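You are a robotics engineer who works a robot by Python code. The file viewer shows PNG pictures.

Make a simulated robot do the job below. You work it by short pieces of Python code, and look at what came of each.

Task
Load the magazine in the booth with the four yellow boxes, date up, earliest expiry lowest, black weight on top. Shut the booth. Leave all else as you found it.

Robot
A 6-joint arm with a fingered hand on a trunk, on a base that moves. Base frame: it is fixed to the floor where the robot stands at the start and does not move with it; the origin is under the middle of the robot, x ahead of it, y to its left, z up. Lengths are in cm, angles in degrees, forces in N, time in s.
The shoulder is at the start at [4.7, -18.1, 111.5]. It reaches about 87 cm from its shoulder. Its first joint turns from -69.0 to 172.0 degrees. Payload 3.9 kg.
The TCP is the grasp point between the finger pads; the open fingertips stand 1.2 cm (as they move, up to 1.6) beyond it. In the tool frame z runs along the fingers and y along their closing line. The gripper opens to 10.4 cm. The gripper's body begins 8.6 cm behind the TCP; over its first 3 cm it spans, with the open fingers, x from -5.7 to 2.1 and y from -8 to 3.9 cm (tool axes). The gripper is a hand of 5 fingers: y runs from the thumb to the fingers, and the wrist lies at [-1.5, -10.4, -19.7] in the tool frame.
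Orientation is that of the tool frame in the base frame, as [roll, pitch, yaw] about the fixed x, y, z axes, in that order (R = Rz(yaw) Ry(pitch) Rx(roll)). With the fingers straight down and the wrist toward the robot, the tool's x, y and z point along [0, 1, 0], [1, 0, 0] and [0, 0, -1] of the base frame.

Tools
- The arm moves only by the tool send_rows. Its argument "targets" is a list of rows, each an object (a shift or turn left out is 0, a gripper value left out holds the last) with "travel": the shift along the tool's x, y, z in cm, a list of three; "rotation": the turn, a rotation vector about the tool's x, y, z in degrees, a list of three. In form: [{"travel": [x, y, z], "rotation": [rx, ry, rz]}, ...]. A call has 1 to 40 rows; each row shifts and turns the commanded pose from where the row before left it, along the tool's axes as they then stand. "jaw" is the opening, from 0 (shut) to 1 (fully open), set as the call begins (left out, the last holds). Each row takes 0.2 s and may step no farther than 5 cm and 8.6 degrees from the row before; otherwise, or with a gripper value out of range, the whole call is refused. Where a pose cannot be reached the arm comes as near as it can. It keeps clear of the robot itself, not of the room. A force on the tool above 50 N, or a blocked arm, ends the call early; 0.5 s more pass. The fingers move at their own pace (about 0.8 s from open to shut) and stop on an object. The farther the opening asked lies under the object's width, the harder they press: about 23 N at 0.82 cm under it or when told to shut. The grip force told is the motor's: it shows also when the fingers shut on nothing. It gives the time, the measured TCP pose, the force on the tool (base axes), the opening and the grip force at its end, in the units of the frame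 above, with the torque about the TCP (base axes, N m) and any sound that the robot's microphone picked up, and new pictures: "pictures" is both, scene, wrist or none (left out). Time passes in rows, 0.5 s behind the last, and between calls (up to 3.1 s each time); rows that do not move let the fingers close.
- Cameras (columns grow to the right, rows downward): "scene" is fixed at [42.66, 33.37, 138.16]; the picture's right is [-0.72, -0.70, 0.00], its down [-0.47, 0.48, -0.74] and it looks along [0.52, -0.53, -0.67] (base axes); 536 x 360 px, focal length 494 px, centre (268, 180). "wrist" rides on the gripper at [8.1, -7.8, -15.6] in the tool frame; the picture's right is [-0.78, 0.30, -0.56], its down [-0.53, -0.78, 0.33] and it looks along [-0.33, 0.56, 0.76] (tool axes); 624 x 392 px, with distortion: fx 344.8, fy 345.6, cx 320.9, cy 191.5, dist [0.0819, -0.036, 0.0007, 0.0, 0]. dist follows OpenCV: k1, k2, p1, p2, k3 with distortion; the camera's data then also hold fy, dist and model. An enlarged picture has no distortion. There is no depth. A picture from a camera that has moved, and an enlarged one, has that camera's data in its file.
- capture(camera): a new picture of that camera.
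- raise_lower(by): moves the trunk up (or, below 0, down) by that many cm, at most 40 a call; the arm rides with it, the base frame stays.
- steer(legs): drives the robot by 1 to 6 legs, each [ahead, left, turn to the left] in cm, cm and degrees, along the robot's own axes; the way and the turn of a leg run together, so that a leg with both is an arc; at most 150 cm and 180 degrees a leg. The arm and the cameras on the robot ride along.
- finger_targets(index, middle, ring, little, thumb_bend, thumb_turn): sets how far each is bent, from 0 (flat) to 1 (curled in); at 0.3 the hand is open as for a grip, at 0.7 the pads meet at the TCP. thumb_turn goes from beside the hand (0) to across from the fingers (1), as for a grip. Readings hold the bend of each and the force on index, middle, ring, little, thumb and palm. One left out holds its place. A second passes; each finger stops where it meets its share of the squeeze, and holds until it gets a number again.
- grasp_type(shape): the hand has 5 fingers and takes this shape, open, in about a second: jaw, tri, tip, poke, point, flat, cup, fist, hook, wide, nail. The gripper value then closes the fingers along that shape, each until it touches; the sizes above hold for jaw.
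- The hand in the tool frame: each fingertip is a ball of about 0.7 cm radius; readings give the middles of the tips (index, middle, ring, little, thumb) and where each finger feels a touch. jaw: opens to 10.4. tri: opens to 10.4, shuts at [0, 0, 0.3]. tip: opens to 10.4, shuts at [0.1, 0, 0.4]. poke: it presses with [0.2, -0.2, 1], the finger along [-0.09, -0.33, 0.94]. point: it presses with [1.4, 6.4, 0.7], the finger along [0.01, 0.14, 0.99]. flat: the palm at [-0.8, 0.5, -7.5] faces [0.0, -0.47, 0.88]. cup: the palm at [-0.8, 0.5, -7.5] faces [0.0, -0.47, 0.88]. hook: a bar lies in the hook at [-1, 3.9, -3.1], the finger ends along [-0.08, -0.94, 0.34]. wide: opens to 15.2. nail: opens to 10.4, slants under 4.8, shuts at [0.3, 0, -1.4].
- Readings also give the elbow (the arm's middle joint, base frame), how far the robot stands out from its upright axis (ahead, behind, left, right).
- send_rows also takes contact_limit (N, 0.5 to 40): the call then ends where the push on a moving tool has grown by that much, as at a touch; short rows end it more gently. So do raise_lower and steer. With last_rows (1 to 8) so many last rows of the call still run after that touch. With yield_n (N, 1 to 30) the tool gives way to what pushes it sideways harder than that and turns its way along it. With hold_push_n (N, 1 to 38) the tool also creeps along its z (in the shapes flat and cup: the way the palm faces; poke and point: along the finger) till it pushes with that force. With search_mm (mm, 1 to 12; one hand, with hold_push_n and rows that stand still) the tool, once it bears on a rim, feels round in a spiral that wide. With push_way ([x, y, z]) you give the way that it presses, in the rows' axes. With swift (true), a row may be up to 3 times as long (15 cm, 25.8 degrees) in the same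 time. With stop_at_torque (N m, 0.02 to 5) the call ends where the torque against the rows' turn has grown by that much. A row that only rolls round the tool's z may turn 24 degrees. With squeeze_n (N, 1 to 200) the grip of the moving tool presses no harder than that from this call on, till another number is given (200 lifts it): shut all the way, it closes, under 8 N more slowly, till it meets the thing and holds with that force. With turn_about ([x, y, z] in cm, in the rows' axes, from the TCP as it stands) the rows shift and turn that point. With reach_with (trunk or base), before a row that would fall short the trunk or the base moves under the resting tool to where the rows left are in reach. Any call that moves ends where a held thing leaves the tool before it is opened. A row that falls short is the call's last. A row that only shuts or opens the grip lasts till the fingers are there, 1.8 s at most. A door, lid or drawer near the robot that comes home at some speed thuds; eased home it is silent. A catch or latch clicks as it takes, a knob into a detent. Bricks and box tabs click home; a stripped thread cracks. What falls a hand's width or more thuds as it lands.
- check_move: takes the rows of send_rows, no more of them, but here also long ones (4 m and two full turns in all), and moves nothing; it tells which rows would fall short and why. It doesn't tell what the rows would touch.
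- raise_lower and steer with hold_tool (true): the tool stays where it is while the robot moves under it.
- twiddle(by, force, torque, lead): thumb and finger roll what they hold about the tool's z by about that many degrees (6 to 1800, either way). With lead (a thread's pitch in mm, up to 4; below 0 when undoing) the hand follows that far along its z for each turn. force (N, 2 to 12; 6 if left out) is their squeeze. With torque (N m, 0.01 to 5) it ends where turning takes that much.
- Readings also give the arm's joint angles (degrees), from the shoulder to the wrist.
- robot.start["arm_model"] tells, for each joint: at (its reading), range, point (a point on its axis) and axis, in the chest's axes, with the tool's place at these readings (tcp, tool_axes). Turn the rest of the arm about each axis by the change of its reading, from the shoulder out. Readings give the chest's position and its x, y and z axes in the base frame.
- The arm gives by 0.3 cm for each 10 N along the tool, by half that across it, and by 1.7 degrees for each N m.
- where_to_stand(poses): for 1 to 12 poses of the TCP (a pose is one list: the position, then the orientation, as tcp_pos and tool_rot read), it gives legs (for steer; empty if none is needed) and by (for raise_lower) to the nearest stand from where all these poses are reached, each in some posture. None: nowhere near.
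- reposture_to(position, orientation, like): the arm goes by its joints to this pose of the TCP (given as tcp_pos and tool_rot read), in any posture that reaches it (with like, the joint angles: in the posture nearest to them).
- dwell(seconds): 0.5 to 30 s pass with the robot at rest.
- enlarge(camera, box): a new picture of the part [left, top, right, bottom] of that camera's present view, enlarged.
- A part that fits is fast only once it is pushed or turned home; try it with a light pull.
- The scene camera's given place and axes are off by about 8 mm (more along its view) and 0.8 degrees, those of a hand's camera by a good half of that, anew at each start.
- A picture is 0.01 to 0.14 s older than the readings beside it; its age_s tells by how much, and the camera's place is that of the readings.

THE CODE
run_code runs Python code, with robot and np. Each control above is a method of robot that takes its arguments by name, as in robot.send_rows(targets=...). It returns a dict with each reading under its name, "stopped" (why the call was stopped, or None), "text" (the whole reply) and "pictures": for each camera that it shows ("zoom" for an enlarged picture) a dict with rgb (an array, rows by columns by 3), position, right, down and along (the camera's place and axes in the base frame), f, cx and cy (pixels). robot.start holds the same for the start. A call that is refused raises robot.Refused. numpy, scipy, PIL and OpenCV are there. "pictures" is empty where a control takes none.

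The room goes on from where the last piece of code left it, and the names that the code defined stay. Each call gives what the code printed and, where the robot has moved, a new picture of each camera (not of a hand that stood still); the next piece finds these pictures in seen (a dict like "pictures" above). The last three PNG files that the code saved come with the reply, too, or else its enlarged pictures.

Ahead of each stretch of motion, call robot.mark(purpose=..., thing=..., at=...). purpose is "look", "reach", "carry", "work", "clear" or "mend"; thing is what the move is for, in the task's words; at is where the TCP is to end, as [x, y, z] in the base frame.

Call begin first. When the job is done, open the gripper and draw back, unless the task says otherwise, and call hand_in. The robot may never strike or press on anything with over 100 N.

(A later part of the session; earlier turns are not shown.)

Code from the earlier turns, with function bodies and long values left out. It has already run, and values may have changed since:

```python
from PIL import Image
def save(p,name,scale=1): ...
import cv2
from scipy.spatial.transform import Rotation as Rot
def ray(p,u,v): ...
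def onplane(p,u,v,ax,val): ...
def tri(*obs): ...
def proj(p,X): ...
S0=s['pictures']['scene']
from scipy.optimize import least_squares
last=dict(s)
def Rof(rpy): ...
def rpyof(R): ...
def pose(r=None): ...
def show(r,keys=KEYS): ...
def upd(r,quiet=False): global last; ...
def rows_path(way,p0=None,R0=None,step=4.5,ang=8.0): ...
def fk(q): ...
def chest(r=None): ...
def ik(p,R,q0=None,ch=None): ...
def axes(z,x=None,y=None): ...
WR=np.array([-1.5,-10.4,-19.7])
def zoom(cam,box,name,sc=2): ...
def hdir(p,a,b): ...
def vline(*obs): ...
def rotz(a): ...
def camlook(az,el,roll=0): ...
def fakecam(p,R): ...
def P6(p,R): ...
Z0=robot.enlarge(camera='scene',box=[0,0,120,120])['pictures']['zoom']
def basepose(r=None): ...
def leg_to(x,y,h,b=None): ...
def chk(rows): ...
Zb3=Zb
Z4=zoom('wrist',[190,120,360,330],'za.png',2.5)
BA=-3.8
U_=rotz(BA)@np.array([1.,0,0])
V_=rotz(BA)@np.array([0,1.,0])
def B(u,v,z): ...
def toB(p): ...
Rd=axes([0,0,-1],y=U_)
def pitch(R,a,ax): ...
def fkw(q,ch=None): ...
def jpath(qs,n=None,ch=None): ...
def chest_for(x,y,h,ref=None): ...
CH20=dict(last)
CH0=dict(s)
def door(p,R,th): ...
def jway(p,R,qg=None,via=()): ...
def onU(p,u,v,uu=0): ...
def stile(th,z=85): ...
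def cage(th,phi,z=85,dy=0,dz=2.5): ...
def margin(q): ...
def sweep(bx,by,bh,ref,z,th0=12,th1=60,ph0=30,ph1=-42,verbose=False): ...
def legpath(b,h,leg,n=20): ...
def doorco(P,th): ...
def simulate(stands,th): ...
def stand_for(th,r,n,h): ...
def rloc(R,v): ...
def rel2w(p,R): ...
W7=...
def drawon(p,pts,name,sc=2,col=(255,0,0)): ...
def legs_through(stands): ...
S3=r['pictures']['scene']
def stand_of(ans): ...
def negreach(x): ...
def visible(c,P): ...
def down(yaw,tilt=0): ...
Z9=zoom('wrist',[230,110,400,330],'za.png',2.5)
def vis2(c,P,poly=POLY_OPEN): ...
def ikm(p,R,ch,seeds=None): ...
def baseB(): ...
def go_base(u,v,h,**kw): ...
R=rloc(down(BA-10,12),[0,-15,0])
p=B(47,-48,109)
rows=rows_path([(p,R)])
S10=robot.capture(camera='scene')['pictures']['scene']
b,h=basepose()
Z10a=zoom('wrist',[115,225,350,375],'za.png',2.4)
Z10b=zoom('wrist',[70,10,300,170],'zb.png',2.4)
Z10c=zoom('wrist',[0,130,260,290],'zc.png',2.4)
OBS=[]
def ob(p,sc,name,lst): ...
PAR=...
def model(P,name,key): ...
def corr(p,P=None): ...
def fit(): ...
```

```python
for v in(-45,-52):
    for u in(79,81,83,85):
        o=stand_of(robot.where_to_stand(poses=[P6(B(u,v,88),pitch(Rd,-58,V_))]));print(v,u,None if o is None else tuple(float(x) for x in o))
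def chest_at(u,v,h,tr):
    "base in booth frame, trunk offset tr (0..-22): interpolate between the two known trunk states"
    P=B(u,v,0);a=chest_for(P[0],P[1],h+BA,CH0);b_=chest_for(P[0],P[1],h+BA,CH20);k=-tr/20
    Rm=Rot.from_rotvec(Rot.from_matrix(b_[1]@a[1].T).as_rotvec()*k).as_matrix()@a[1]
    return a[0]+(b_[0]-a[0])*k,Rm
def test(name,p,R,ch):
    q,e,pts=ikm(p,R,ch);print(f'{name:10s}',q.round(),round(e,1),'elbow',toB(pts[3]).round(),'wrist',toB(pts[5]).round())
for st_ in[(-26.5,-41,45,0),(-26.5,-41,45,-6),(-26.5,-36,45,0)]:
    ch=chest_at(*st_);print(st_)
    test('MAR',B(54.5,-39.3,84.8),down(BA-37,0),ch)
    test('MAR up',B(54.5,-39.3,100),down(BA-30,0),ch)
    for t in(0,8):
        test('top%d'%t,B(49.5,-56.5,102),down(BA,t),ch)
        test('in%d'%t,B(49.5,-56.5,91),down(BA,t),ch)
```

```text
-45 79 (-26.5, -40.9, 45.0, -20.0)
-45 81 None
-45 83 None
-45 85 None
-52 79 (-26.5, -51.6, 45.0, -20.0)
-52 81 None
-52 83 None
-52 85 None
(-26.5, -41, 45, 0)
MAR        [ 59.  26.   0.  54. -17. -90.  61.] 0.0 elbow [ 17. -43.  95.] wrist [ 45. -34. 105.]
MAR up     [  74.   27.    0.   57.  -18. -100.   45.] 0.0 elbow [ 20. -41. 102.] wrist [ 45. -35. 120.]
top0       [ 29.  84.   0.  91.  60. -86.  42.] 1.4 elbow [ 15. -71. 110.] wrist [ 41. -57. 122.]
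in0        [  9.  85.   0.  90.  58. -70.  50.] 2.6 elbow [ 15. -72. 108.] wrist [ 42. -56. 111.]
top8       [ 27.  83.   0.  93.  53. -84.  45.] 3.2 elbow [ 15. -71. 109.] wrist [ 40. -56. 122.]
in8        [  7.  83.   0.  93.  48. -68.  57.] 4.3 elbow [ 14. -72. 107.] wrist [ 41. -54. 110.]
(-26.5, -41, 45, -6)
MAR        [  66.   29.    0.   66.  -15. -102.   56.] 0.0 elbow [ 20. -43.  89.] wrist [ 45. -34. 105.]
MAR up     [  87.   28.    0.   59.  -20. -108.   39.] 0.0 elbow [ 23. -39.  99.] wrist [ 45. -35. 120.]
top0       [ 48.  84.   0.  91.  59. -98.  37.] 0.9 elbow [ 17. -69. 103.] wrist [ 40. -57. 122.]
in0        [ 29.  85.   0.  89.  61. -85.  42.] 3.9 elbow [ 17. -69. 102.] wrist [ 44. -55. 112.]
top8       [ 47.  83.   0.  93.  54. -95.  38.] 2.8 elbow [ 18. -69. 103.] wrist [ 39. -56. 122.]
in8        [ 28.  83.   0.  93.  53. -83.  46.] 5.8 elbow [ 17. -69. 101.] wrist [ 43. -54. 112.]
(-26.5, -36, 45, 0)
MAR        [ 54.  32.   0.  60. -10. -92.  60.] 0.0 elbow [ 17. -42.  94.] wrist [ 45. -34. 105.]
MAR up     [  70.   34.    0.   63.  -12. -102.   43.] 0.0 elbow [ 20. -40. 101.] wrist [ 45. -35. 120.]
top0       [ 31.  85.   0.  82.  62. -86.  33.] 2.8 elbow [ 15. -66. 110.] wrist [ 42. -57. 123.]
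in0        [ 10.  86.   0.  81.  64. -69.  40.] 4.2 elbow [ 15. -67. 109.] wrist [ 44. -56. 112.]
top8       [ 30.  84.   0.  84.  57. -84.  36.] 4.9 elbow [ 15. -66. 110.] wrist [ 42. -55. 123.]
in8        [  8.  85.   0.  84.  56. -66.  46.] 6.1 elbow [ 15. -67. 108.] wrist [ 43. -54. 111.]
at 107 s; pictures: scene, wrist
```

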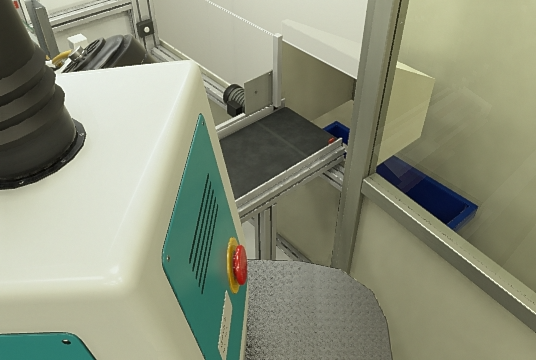

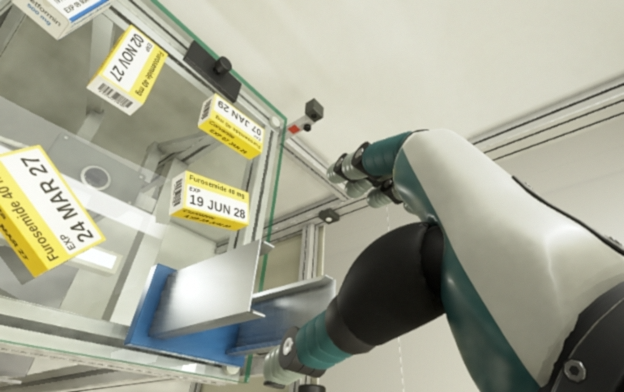

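```python
def shake(yaw,pit):
    "handshake: index up, fingers along yaw, pitched down by pit"
    return rotz(yaw)@pitch(axes([1,0,0],x=[0,0,1]),pit,[0,1,0])
def rake(u,v,z,yaw,t,tip=(-1,5.9,0.35)):
    R=down(BA+yaw,t);return B(u,v,z)-R@np.array(tip),R
near={'MAR':(B(54.5,-39.3,84.8),down(BA-37,0)),'top':(B(49.5,-56.5,102),down(BA,0)),'in':(B(49.5,-56.5,91),down(BA,0)),'novre':(B(54,-40,84.8),down(BA-80,0)),'stage':(B(56,-39,84.8),down(BA,0))}
far={'NOV':(B(72,-40.1,85.3),shake(BA,45)),'JUN':(B(63.2,-52.5,84.8),rloc(down(BA+12,0),[0,-45,0])),'JAN':rake(81.6,-54,84.3,-20,32)}
print(toB(far['JUN'][0]+far['JUN'][1]@WR))
for h_ in(15,25,35):
  for v in(-36,-42,-48):
    out=[]
    ch=chest_at(-25,v,h_,0)
    for k,(p,R) in near.items():
        q,e,_=ikm(p,R,ch);out.append(f'{k} {e:.1f} J2={q[1]:.0f} J6={q[5]:.0f}')
    ch=chest_at(-25,v,h_,-14)
    for k,(p,R) in far.items():
        q,e,_=ikm(p,R,ch);out.append(f'{k} {e:.1f} J4={q[3]:.0f}')
    print(h_,v,' | '.join(out))
```

```text
[ 50.35 -42.07  99.79]
15 -36 MAR 0.4 J2=-6 J6=-64 | top 0.0 J2=17 J6=-99 | in 0.0 J2=18 J6=-89 | novre 5.0 J2=-7 J6=-83 | stage 0.0 J2=-1 J6=-61 | NOV 5.1 J4=2 | JUN 0.0 J4=36 | JAN 4.5 J4=2
15 -42 MAR 1.8 J2=-10 J6=-64 | top 0.0 J2=10 J6=-99 | in 0.0 J2=10 J6=-90 | novre 6.5 J2=-12 J6=-83 | stage 0.5 J2=-6 J6=-51 | NOV 6.6 J4=2 | JUN 0.0 J4=27 | JAN 5.0 J4=2
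15 -48 MAR 3.6 J2=-15 J6=-64 | top 0.0 J2=3 J6=-98 | in 0.0 J2=3 J6=-89 | novre 8.3 J2=-16 J6=-82 | stage 2.0 J2=-11 J6=-49 | NOV 8.5 J4=2 | JUN 0.2 J4=2 | JAN 5.9 J4=2
25 -36 MAR 0.0 J2=5 J6=-80 | top 0.0 J2=34 J6=-103 | in 0.0 J2=36 J6=-91 | novre 2.8 J2=3 J6=-86 | stage 0.0 J2=11 J6=-73 | NOV 2.8 J4=2 | JUN 0.0 J4=52 | JAN 2.3 J4=2
25 -42 MAR 0.0 J2=-0 J6=-75 | top 0.0 J2=26 J6=-105 | in 0.0 J2=27 J6=-94 | novre 4.3 J2=-2 J6=-87 | stage 0.0 J2=5 J6=-69 | NOV 4.2 J4=2 | JUN 0.0 J4=46 | JAN 2.6 J4=2
25 -48 MAR 1.3 J2=-5 J6=-68 | top 0.0 J2=17 J6=-104 | in 0.0 J2=18 J6=-94 | novre 6.0 J2=-6 J6=-86 | stage 0.0 J2=-1 J6=-61 | NOV 5.9 J4=2 | JUN 0.0 J4=37 | JAN 3.4 J4=2
35 -36 MAR 0.0 J2=18 J6=-88 | top 0.0 J2=60 J6=-99 | in 0.0 J2=68 J6=-78 | novre 0.8 J2=14 J6=-89 | stage 0.0 J2=25 J6=-79 | NOV 0.9 J4=2 | JUN 0.0 J4=62 | JAN 0.7 J4=3
35 -42 MAR 0.0 J2=11 J6=-86 | top 0.0 J2=47 J6=-106 | in 0.0 J2=51 J6=-91 | novre 2.1 J2=9 J6=-90 | stage 0.0 J2=18 J6=-77 | NOV 2.1 J4=2 | JUN 0.0 J4=58 | JAN 0.8 J4=2
35 -48 MAR 0.0 J2=6 J6=-81 | top 0.0 J2=35 J6=-109 | in 0.0 J2=37 J6=-96 | novre 3.9 J2=5 J6=-90 | stage 0.0 J2=11 J6=-73 | NOV 3.7 J4=2 | JUN 0.0 J4=52 | JAN 1.4 J4=2
at 107 s; pictures: none, as the robot has not moved
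```

```python
def crop(p,box,sc,name=None):
    l,t,r_,b_=box;im=cv2.resize(p['rgb'][t:b_,l:r_],None,fx=sc,fy=sc,interpolation=cv2.INTER_CUBIC)
    if name: Image.fromarray(im).save(name)
    return im
def overlay(p,pts,box,sc,name,cols=None):
    im=crop(p,box,sc).copy();c=corr(p)
    for i,(u,v) in enumerate(proj(c,pts)):
        if np.isfinite(u) and abs(u)<5000 and abs(v)<5000: cv2.circle(im,(int((u+.5-box[0])*sc),int((v+.5-box[1])*sc)),2,(255,0,0) if cols is None else cols[i],-1)
    Image.fromarray(im).save(name)
pts=[];cols=[]
for uu,zz,c in[(4.5,0,(255,0,0)),(4.5,4,(0,255,0)),(8.5,4,(0,0,255)),(6,63,(255,0,255)),(6,56,(0,255,255))]:
    for v in range(-106,-20,3): pts.append(B(uu,v,zz));cols.append(c)
overlay(S3,pts,(150,120,370,360),4,'za.png',cols)
overlay(W7,pts,(240,190,520,392),4.5,'zb.png',cols)
```

```text
at 107 s; pictures: za.png, zb.png
```

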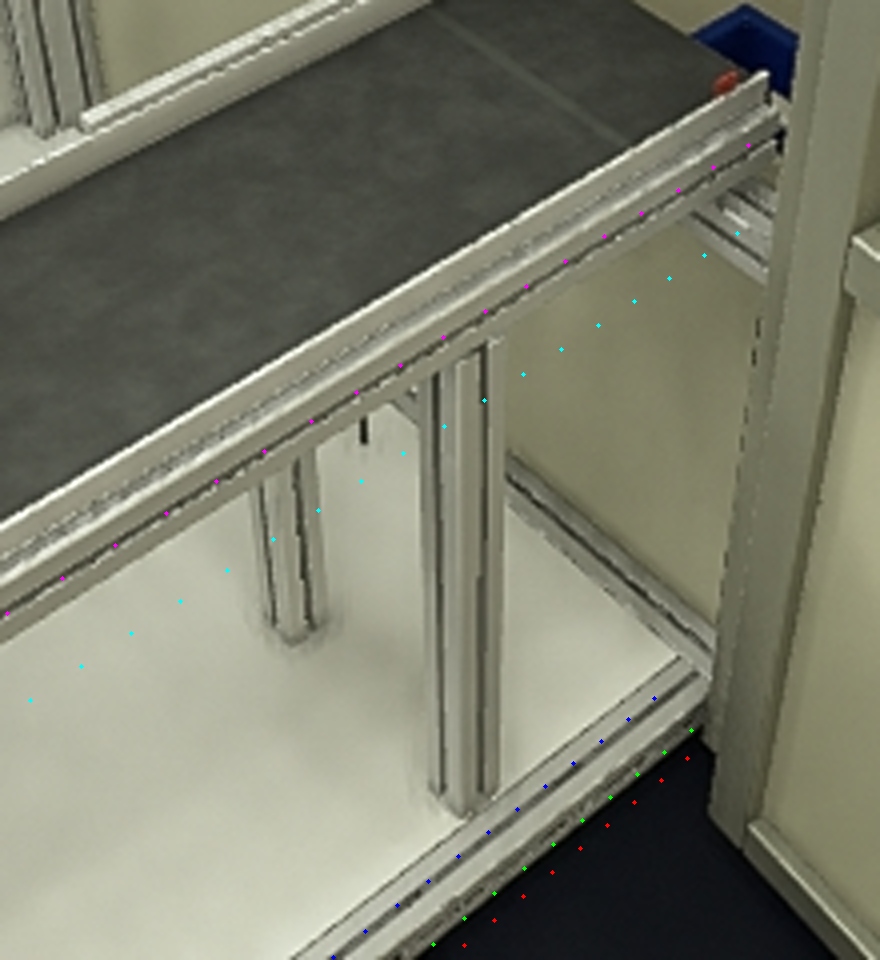

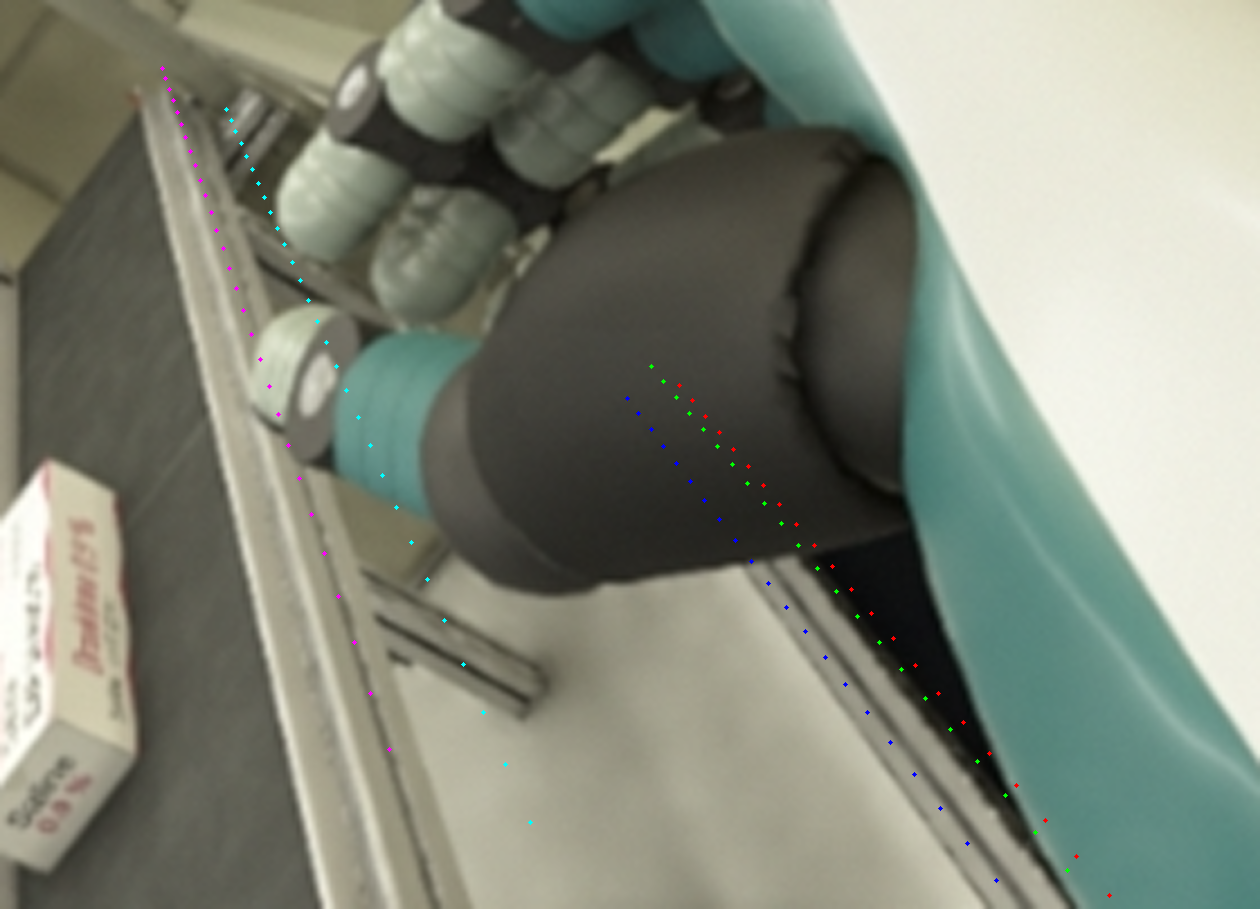

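```python
Za=zoom('wrist',[235,228,305,272],'za.png',2.2)
Zb=zoom('wrist',[225,285,295,329],'zb.png',2.2)
Zc=zoom('wrist',[285,262,355,306],'zc.png',2.2)
```

```text
at 107 s; pictures: za.png, zb.png, zc.png
```

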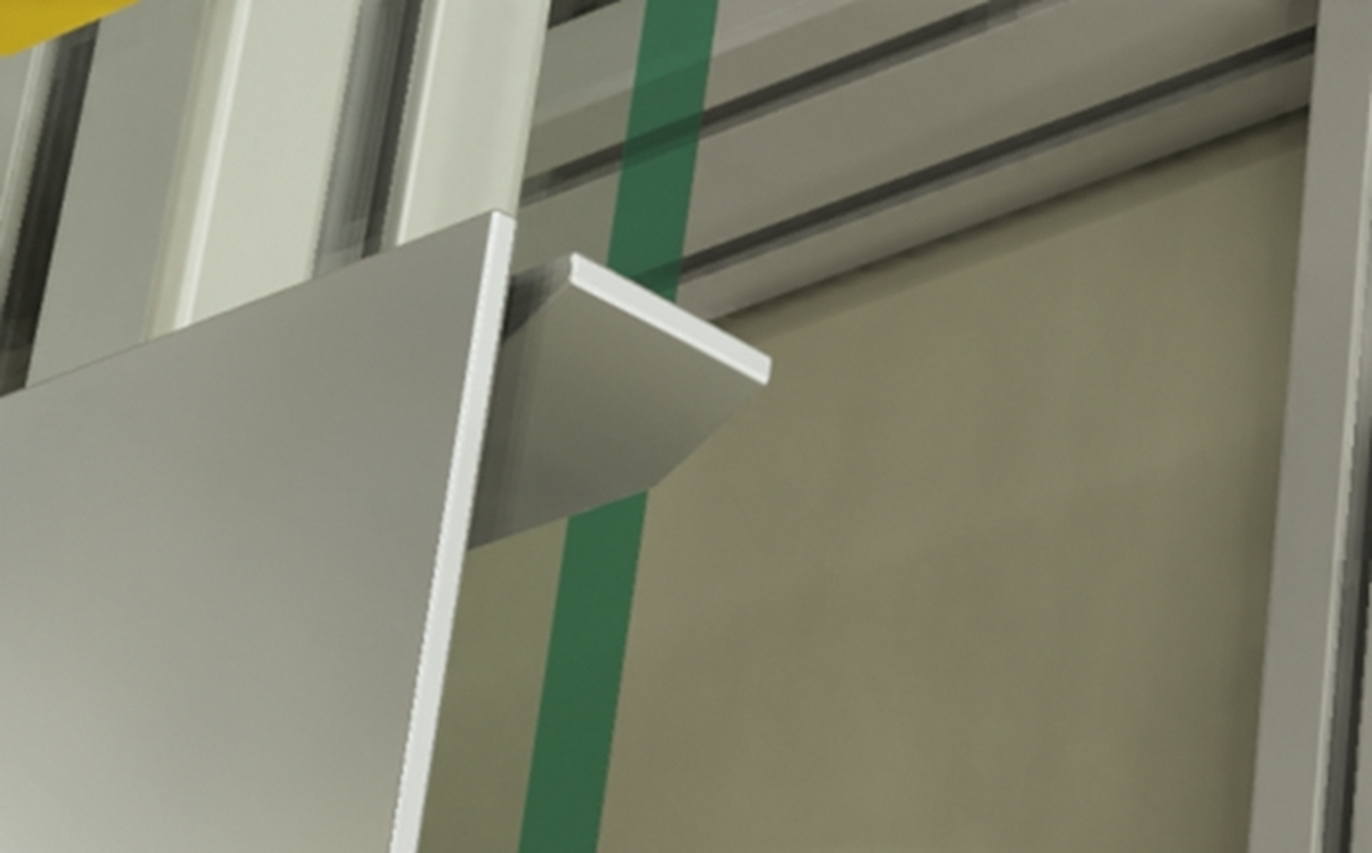

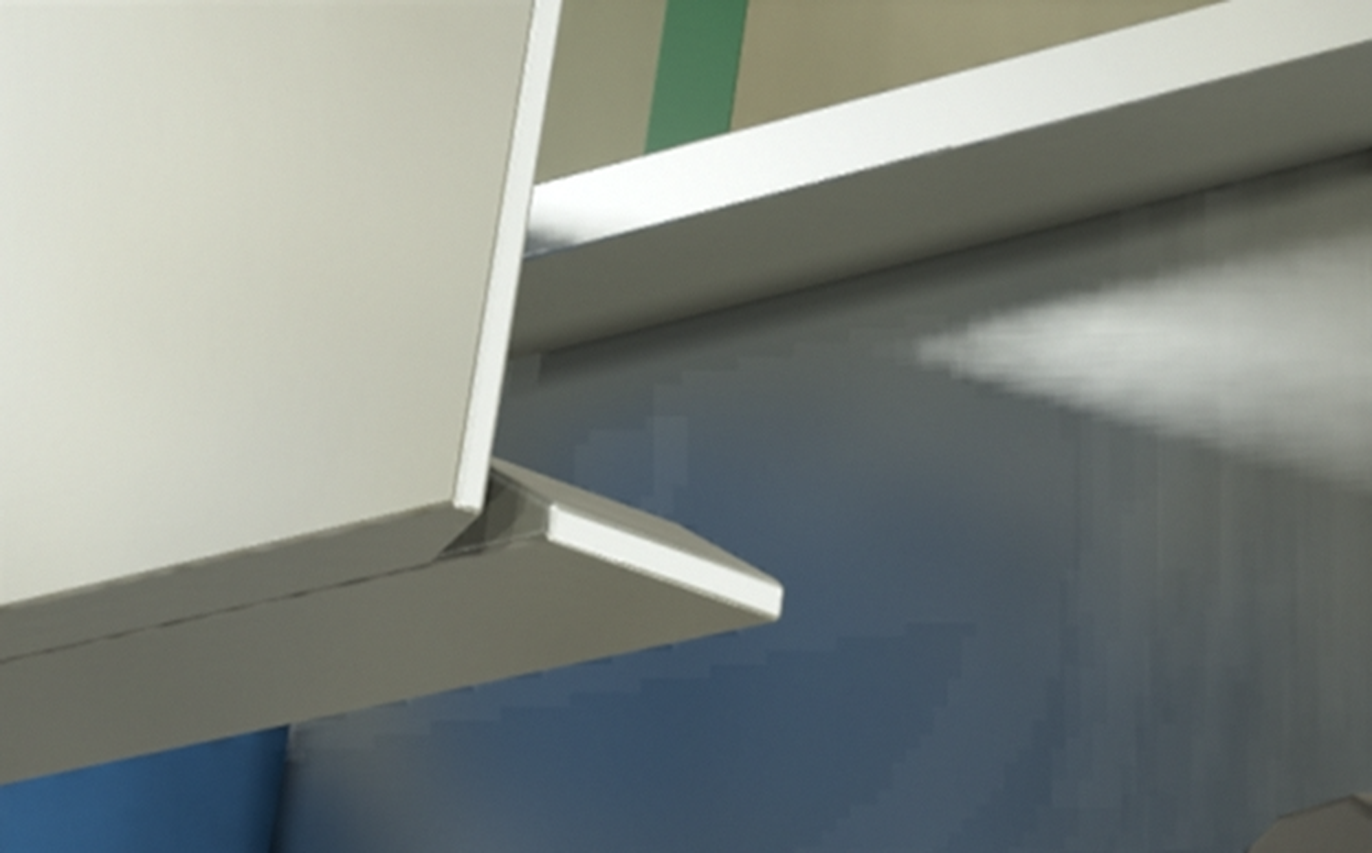

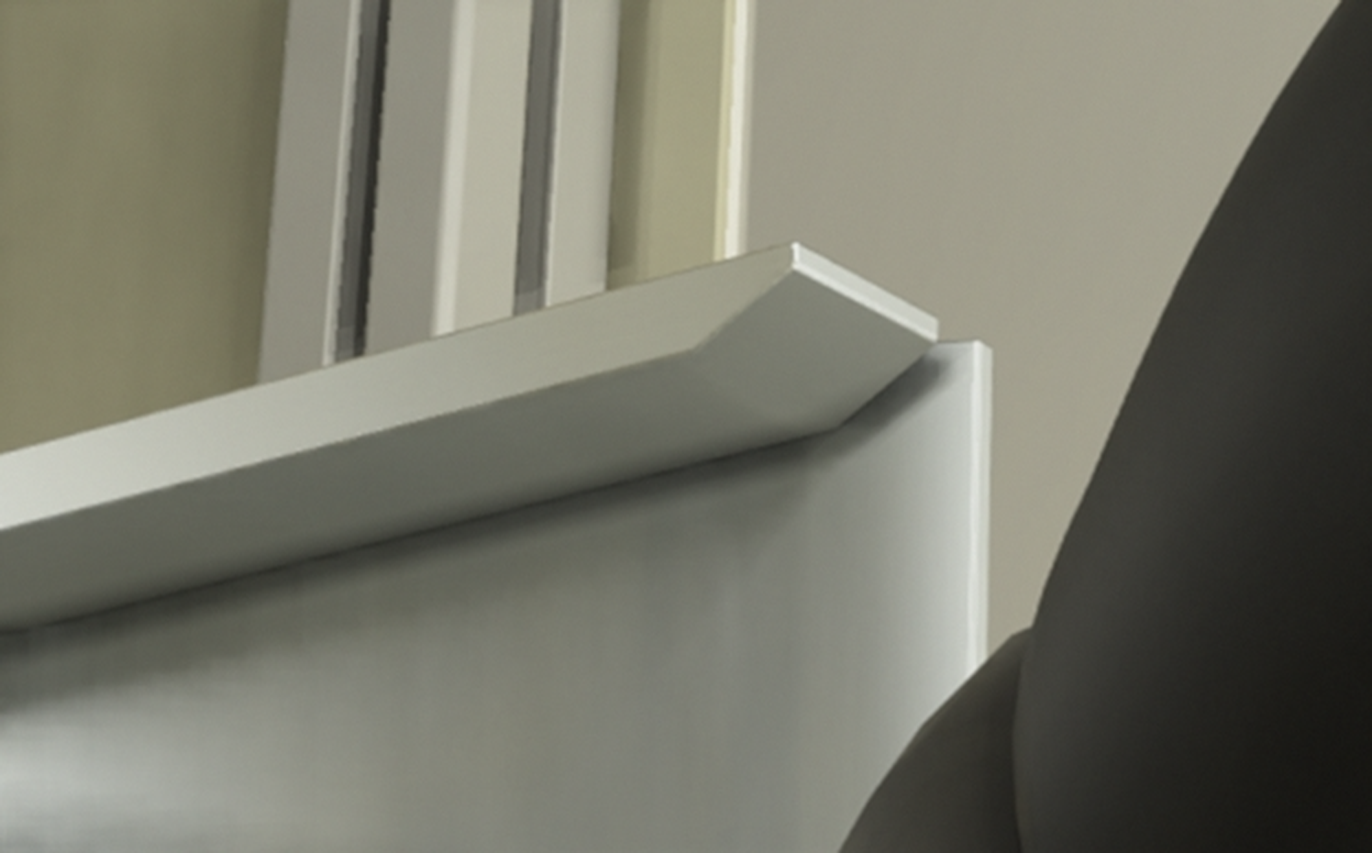

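```python
def boxedges(P,name):
    E=[]
    for z in(0,1):
        c=[model(P,name,(sx,sy,z)) for sx,sy in[(-1,-1),(1,-1),(1,1),(-1,1)]]
        E+=[(c[i],c[(i+1)%4]) for i in range(4)]
    E+=[(model(P,name,(sx,sy,0)),model(P,name,(sx,sy,1))) for sx in(-1,1) for sy in(-1,1)]
    return E
def magedges(P):
    E=[];m=lambda *k:model(P,'M',k)
    for sx in(-1,1):
        E.append((m('web',sx,-1),m('web',sx,1)));E.append((m('bt',sx,-1),m('bt',sx,1)));E.append((m('bt',-1,sx),m('bt',1,sx)))
        for sy in(-1,1): E+=[(m('fi',sx,sy),m('fo',sx,sy)),(m('fi',sx,sy),m('e',sx,sy)),(m('web',sx,sy),m('c',sx,sy))]
    return E
def drawE(p,E,name,sc=2.2,dots=True):
    im=cv2.resize(p['rgb'],None,fx=sc,fy=sc,interpolation=cv2.INTER_CUBIC).copy();c=corr(p)
    for a,b_ in E:
        n=max(2,int(np.linalg.norm(a-b_)/0.5));X=np.linspace(a,b_,n+1);X=X[(X-c['position'])@c['along']>3]
        if len(X)==0: continue
        for u,v in proj(c,X):
            if abs(u)<3000 and abs(v)<3000: cv2.circle(im,(int(round((u+.5)*sc-.5)),int(round((v+.5)*sc-.5))),1,(255,0,0),-1)
    Image.fromarray(im).save(name)
def move(way,jaw=None,pictures=None,quiet=True,step=4.5,ang=8.0,**kw):
    rows=rows_path(way,step=step,ang=ang)
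    if not chk(rows): raise RuntimeError('out of reach')
    if jaw is not None: kw['jaw']=float(jaw)
    if pictures: kw['pictures']=pictures
    r=upd(robot.send_rows(targets=rows,**kw),True)
    print('tcp',toB(r['tcp_pos']),'F',r['contact_force'],'w',r['width'],'q',r['joint angles'],r['stopped'] or '',r.get('sound') or '',('touch',r['touch']) if r.get('touch') else '')
    return r
def fl(p): return [float(x) for x in p]
def boxgrasp(name,off=1.8,zt=85.05):
    a=PAR[name+'a'];yaw=(a+90+90)%180-90
    R=down(BA+yaw,0);return B(PAR[name+'u'],PAR[name+'v'],zt)+R[:,0]*off,R
pgr,Rgr=boxgrasp('MAR');print(toB(pgr))
robot.mark(purpose='reach',thing='yellow box 24 MAR 27',at=fl(pgr))
r=move([(pgr+np.array([0,0,18])-U_*2,Rgr),(pgr+np.array([0,0,4.5]),Rgr,3.5)],jaw=0.74,pictures='wrist')
W11=r['pictures']['wrist'];drawE(W11,boxedges(PAR,'MAR')+magedges(PAR)+boxedges(PAR,'NOV')+boxedges(PAR,'JUN'),'w1.png')
Z11=zoom('wrist',[130,150,430,392],'za.png',2.2)
```

```text
[ 55.55 -37.87  85.05]
tcp [ 55.33 -37.92  89.52] F [0.0, -0.6, 0.4] w 7.58 q [65.6, 25.1, 0.0, 53.2, -19.3, -94.3, 58.0]
at 109 s; pictures: scene, wrist, w1.png, za.png
```

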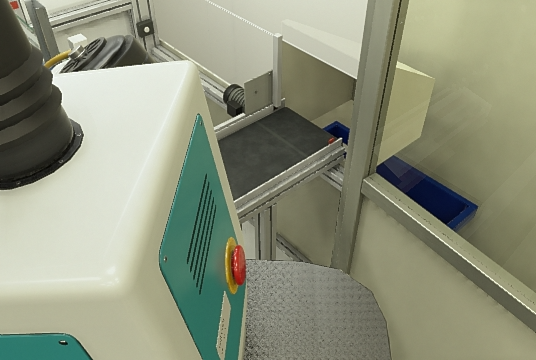

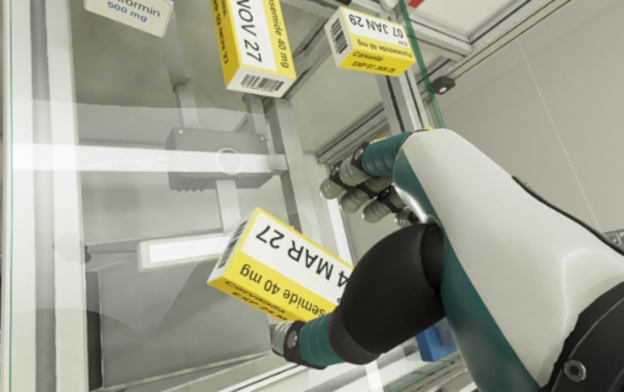

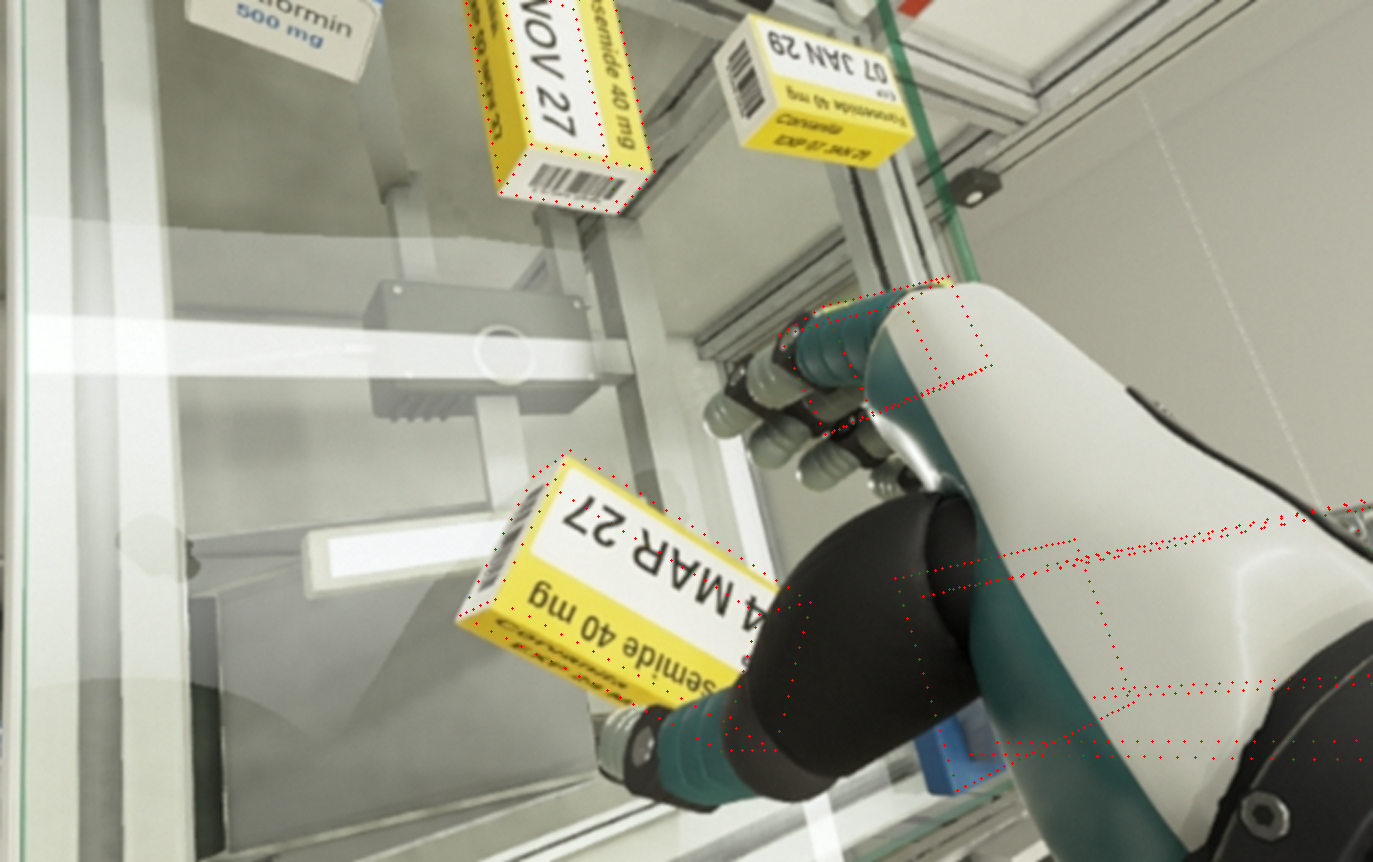

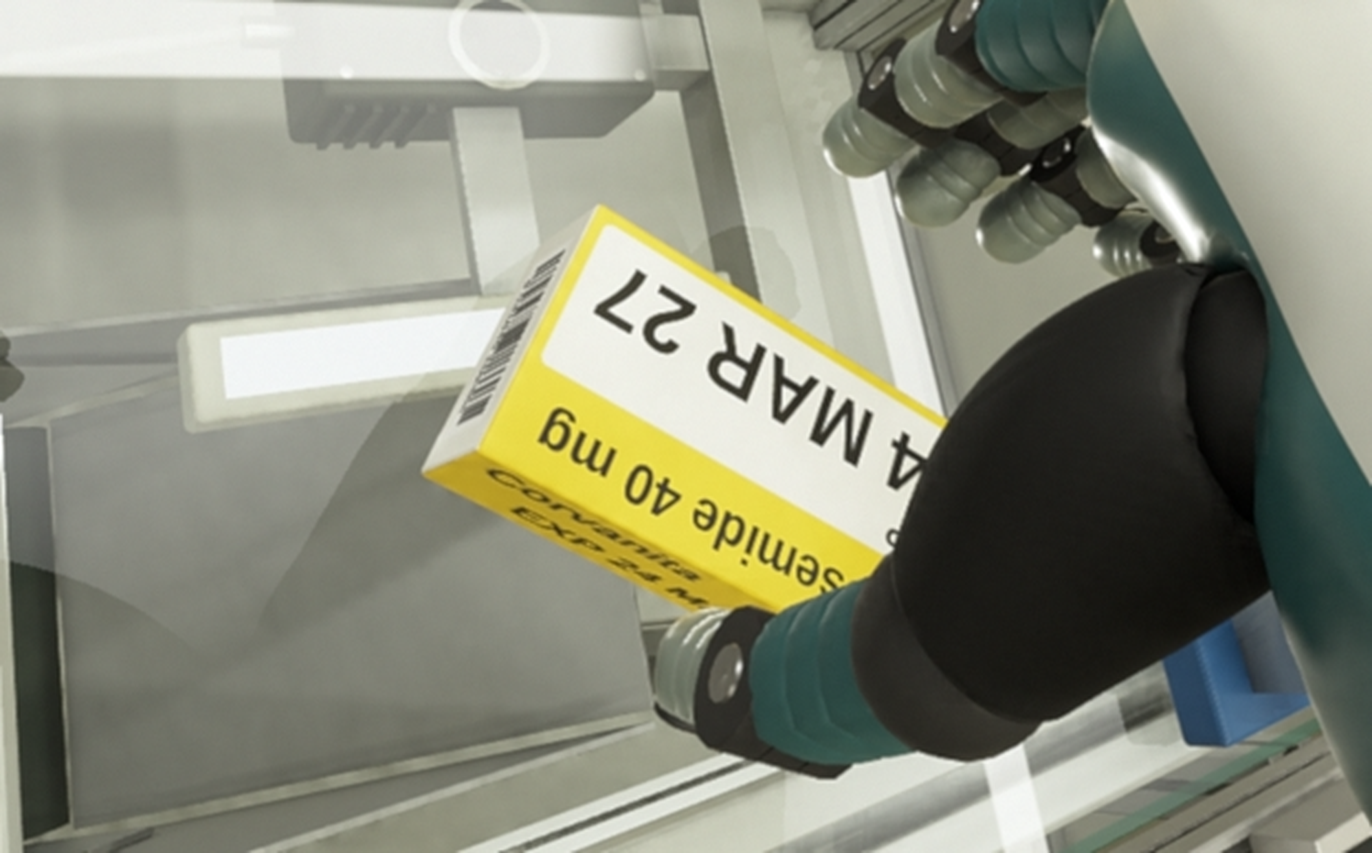

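```python
ob(Z11,2.2,'MAR',[((1,-1,1),(599,204)),((1,1,1),(478,452)),((1,1,0),(421,472))])
ob(W11,2.2,'NOV',[((1,-1,1),(528,149)),((1,1,1),(653,174)),((1,-1,0),(501,193)),((1,1,0),(621,215))])
ob(W11,2.2,'JAN',[((1,-1,1),(750,13)),((1,1,1),(776,109)),((1,1,0),(741,147)),((-1,1,0),(874,168)),((-1,1,1),(913,133))])
fit()
p_,R_=pose();tips=np.array([p_+R_@np.array(t) for t in last['fingertips']])
print((proj(corr(Z11),tips)+.5)*2.2-.5,(proj(Z11,tips)+.5)*2.2-.5)
```

```text
rms 0.45527589117318645
zg=82.93±0.12, L=9.94±0.04, Wd=4.95±0.04, H=2.87±0.05, MARu=54.38±0.11, MARv=-39.17±0.06, MARa=53.35±0.35, JUNu=63.64±0.12, JUNv=-55.01±0.08, JUNa=-77.24±0.51, NOVu=75.12±0.13, NOVv=-39.99±0.07, NOVa=179.43±0.39, JANu=77.90±0.12, JANv=-55.34±0.10, JANa=93.76±0.56, Wu=87.01±0.22, Wv=-50.25±0.11, Wa=-92.32±0.89, WL=9.83±0.12, WW=4.69±0.23, WH=0.72±0.14, WK=3.22±0.17, Mu=49.51±0.10, Mv=-57.59±0.07, Ma=-90.53±0.28, a=6.92±0.06, b=3.93±0.06, hb=1.55±0.08, c=5.58±0.07, d=3.04±0.06, e=3.84±0.04, ht=15.85±0.07, dt=3.04±0.05, ci=5.08±0.05, ct=5.55±0.05, dw=3.09±0.06, wrx=0.03±0.09, wry=0.01±0.08, wrz=-0.25±0.06, wx=0.04±0.11, wy=0.05±0.11, wz=-0.94±0.08, srx=-0.44±0.27, sry=0.04±0.24, srz=-0.12±0.30, sx=0.27±0.49, sy=0.10±0.48, sz=0.08±0.48
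[[ 857.56  132.47]
 [ 922.35  184.02]
 [1007.4   222.93]
 [1116.56  239.04]
 [ 703.72  660.41]] [[ 861.42  133.45]
 [ 929.1   186.85]
 [1017.83  226.96]
 [1132.02  243.41]
 [ 702.46  692.49]]
at 109 s; pictures: none, as the robot has not moved
```

```python
pgr,Rgr=boxgrasp('MAR',zt=85.2)
r=move([(pgr,Rgr,1.6)])
r=upd(robot.send_rows(targets=[{'travel':[0,0,0]}],jaw=0.0,squeeze_n=10),True)
print(r['width'],r['finger forces'],r['fingertips'],r.get('touch'),r['contact_force'],toB(r['tcp_pos']))
if 4.3<r['width']<5.4:
    robot.mark(purpose='carry',thing='yellow box 24 MAR 27',at=fl(B(49.5,-55.8,93)))
    r=move([(pgr+np.array([0,0,2]),Rgr,1.5),(B(51.5,-37,103.5),down(BA+13,0),3.5)],pictures='wrist')
    W12=r['pictures']['wrist'];Z12=zoom('wrist',[130,150,430,392],'za.png',2.2);print(r['finger forces'],r['fingertips'])
```

```text
tcp [ 55.46 -37.8   85.24] F [0.4, -1.1, 1.1] w 7.58 q [62.3, 24.6, 0.0, 51.0, -18.8, -89.8, 61.0]   
4.63 [1.8, 0.6, 0.8, 0.0, 3.1, 0.0] [[0.64, 2.75, 0.37], [-1.08, 2.81, 0.33], [-2.8, 2.87, 0.06], [-4.12, 2.48, -1.25], [0.1, -3.25, 0.31]] [[0.64, 2.11, 0.44], [-1.14, 2.23, 0.39], [-2.63, 2.15, 0.14], None, [0.02, -2.86, 0.2]] [0.3, 0.2, 0.0] [ 55.46 -37.81  85.22]
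tcp [ 51.53 -36.96 103.35] F [1.1, -0.2, -0.6] w 4.31 q [69.1, 35.0, 0.0, 79.0, 12.7, -105.9, 13.7]   ('touch', [[0.61, 2.17, 0.41], [-1.1, 2.21, 0.43], [-2.73, 2.19, 0.02], None, [0.01, -2.76, 0.3]])
[5.1, 2.6, 2.0, 0.1, 9.6, 0.0] [[0.54, 2.68, 0.51], [-1.06, 2.68, 0.44], [-2.61, 2.76, 0.01], [-4.18, 2.35, -1.21], [0.03, -3.23, 0.3]]
at 115 s; pictures: scene, wrist, za.png
```

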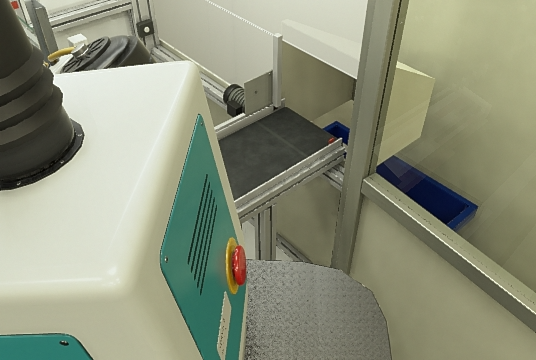

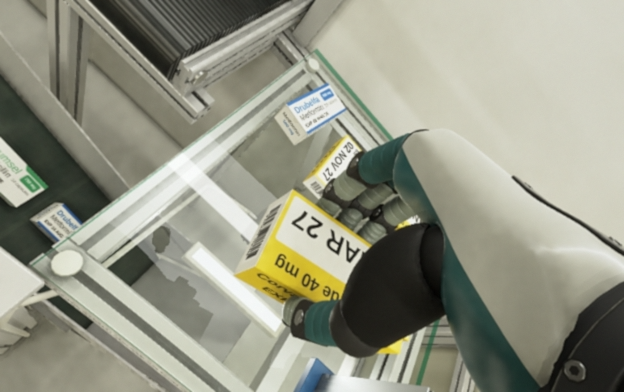

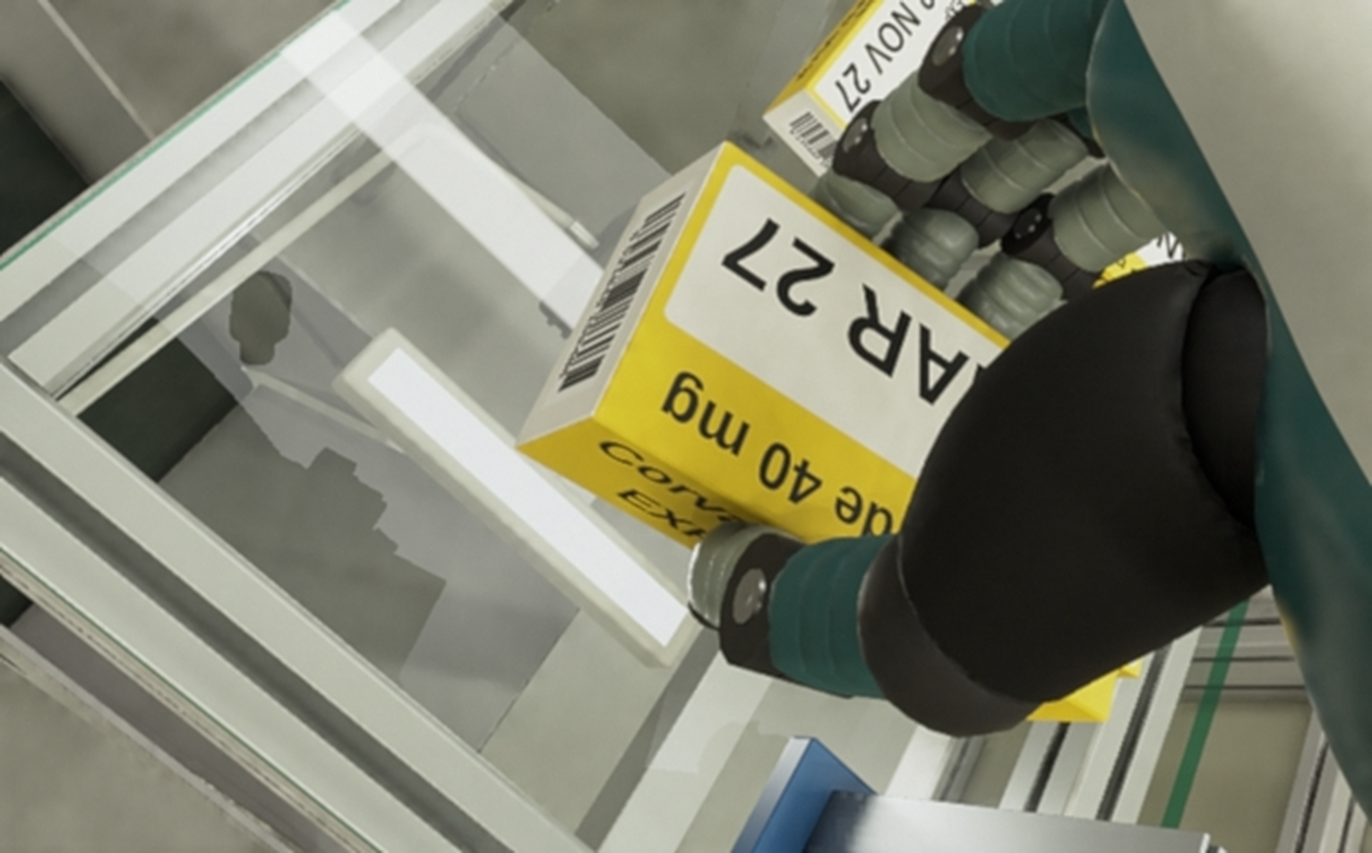

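```python
BL,BW,BH=9.96,4.96,2.88
def T_box(x):
    "box frame in tool frame: box x ~ tool x (left), box y ~ tool y (far), box z ~ tool z (down); origin at top centre"
    return np.array(x[:3]),Rot.from_rotvec(np.radians(x[3:6])).as_matrix()
def fit_inhand(Z,sc,corners,edges,x0=(-1.8,-0.2,-0.6,0,0,0),dims=None):
    L,Wd,H=dims or (BL,BW,BH)
    p_,R_=pose();c=corr(Z)
    def pt(x,k):
        t,Rb=T_box(x);return p_+R_@(t+Rb@np.array([k[0]*L/2,k[1]*Wd/2,k[2]*H]))
    def res(x):
        o=[]
        for k,uv in corners: o+=list((proj(c,pt(x,k))[0]+.5)*sc-.5-np.array(uv))
        for (k1,k2),uv in edges:
            a,b_=(proj(c,[pt(x,k1),pt(x,k2)])+.5)*sc-.5;d=(b_-a)/np.linalg.norm(b_-a);e=np.array(uv)-a;o.append(d[0]*e[1]-d[1]*e[0])
        return np.r_[np.array(o)/2.0,(x[:3]-np.array(x0[:3]))/0.6,(x[3:]-np.array(x0[3:]))/6]
    r=least_squares(res,np.array(x0,float));print('in hand',r.x,'res',np.round(r.fun[:-6]*2,1));return r.x
# keys: (left=+1, far=+1, top=0/bottom=1)
XH=fit_inhand(Z12,2.2,[((1,1,0),(726,141)),((1,-1,0),(593,417)),((1,-1,1),(517,446)),((1,1,1),(640,200))],[(((1,1,0),(-1,1,0)),(1010,343)),(((1,-1,1),(-1,-1,1)),(690,548)),(((1,-1,0),(-1,-1,0)),(745,509))])
def tcp_for_box(XH,zbottom,du=0,dv=0,dyaw=0,H=None):
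    Rb=down(BA+PAR['Ma']+90+dyaw,0);t,Rr=T_box(XH);R=Rb@Rr.T
    top=B(PAR['Mu']+du,PAR['Mv']+dv,zbottom+(H or BH));return top-R@t,R
ZTOP=PAR['zg']+PAR['ht'];ZB=PAR['zg']+PAR['hb'];print(ZTOP,ZB)
for h_ in(28,31,34):
    ch=chest_at(-26.5,-41,h_,0)
    for zb in(ZTOP+1.5,ZTOP-8,ZB): test(f'{h_} {zb:.0f}',*tcp_for_box(XH,zb),ch)
```

```text
in hand [-1.65 -0.14 -0.36  0.26  0.13  1.41] res [-1.7  1.4  0.3 -0.2 -2.   2.6  3.1 -2.8 -1.   0.1  2.2]
98.78316761632531 84.48322203167766
28 100     [  69.   31.    0.   77.   12. -103.   11.] 0.0 elbow [ 17. -57. 100.] wrist [ 39. -58. 122.]
28 91      [ 55.  32.   0.  81.  16. -94.  16.] 0.0 elbow [ 14. -60.  95.] wrist [ 39. -58. 113.]
28 84      [ 48.  32.   0.  81.  16. -87.  18.] 0.0 elbow [ 12. -61.  92.] wrist [ 39. -58. 107.]
31 100     [  66.   36.    0.   80.   16. -104.   14.] 0.0 elbow [ 17. -58. 100.] wrist [ 39. -58. 122.]
31 91      [ 51.  39.   0.  85.  21. -94.  20.] 0.0 elbow [ 14. -62.  95.] wrist [ 39. -58. 113.]
31 84      [ 43.  38.   0.  84.  21. -86.  22.] 0.0 elbow [ 12. -63.  92.] wrist [ 39. -58. 107.]
34 100     [  63.   43.    0.   83.   21. -105.   17.] 0.0 elbow [ 18. -60. 100.] wrist [ 39. -58. 122.]
34 91      [ 46.  46.   0.  88.  27. -93.  25.] 0.0 elbow [ 14. -64.  95.] wrist [ 39. -58. 113.]
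34 84      [ 38.  45.   0.  87.  26. -85.  27.] 0.0 elbow [ 12. -65.  93.] wrist [ 39. -58. 107.]
at 115 s; pictures: none, as the robot has not moved
```

```python
r=upd(robot.steer(legs=[[0,0,-13]]),True);print(baseB(),toB(r['tcp_pos']),r['stopped'])
pt,Rt=tcp_for_box(XH,ZTOP+0.6)
r=move([(pt,Rt,1.5)],pictures='wrist')
def heldedges(XH,dims=None):
    L,Wd,H=dims or (BL,BW,BH);p_,R_=pose();t,Rb=T_box(XH)
    f=lambda *k:p_+R_@(t+Rb@np.array([k[0]*L/2,k[1]*Wd/2,k[2]*H]))
    E=[]
    for z in(0,1):
        c=[f(sx,sy,z) for sx,sy in[(-1,-1),(1,-1),(1,1),(-1,1)]];E+=[(c[i],c[(i+1)%4]) for i in range(4)]
    return E+[(f(sx,sy,0),f(sx,sy,1)) for sx in(-1,1) for sy in(-1,1)]
W13=r['pictures']['wrist'];Z13=zoom('wrist',[150,170,370,392],'za.png',2.2)
drawE(Z13,heldedges(XH)+magedges(PAR),'zb.png')
```

```text
[-26.67 -40.63  31.91] [ 50.42 -54.61 103.44] None
tcp [ 49.63 -55.97 101.9 ] F [-0.4, 0.5, -1.3] w 4.25 q [63.7, 39.0, 0.0, 83.9, 18.7, -105.3, 16.1]   ('touch', [[0.62, 2.23, 0.43], [-1.13, 2.2, 0.41], [-2.71, 2.2, 0.01], None, [-0.05, -2.75, 0.32]])
at 117 s; pictures: scene, wrist, za.png, zb.png
```

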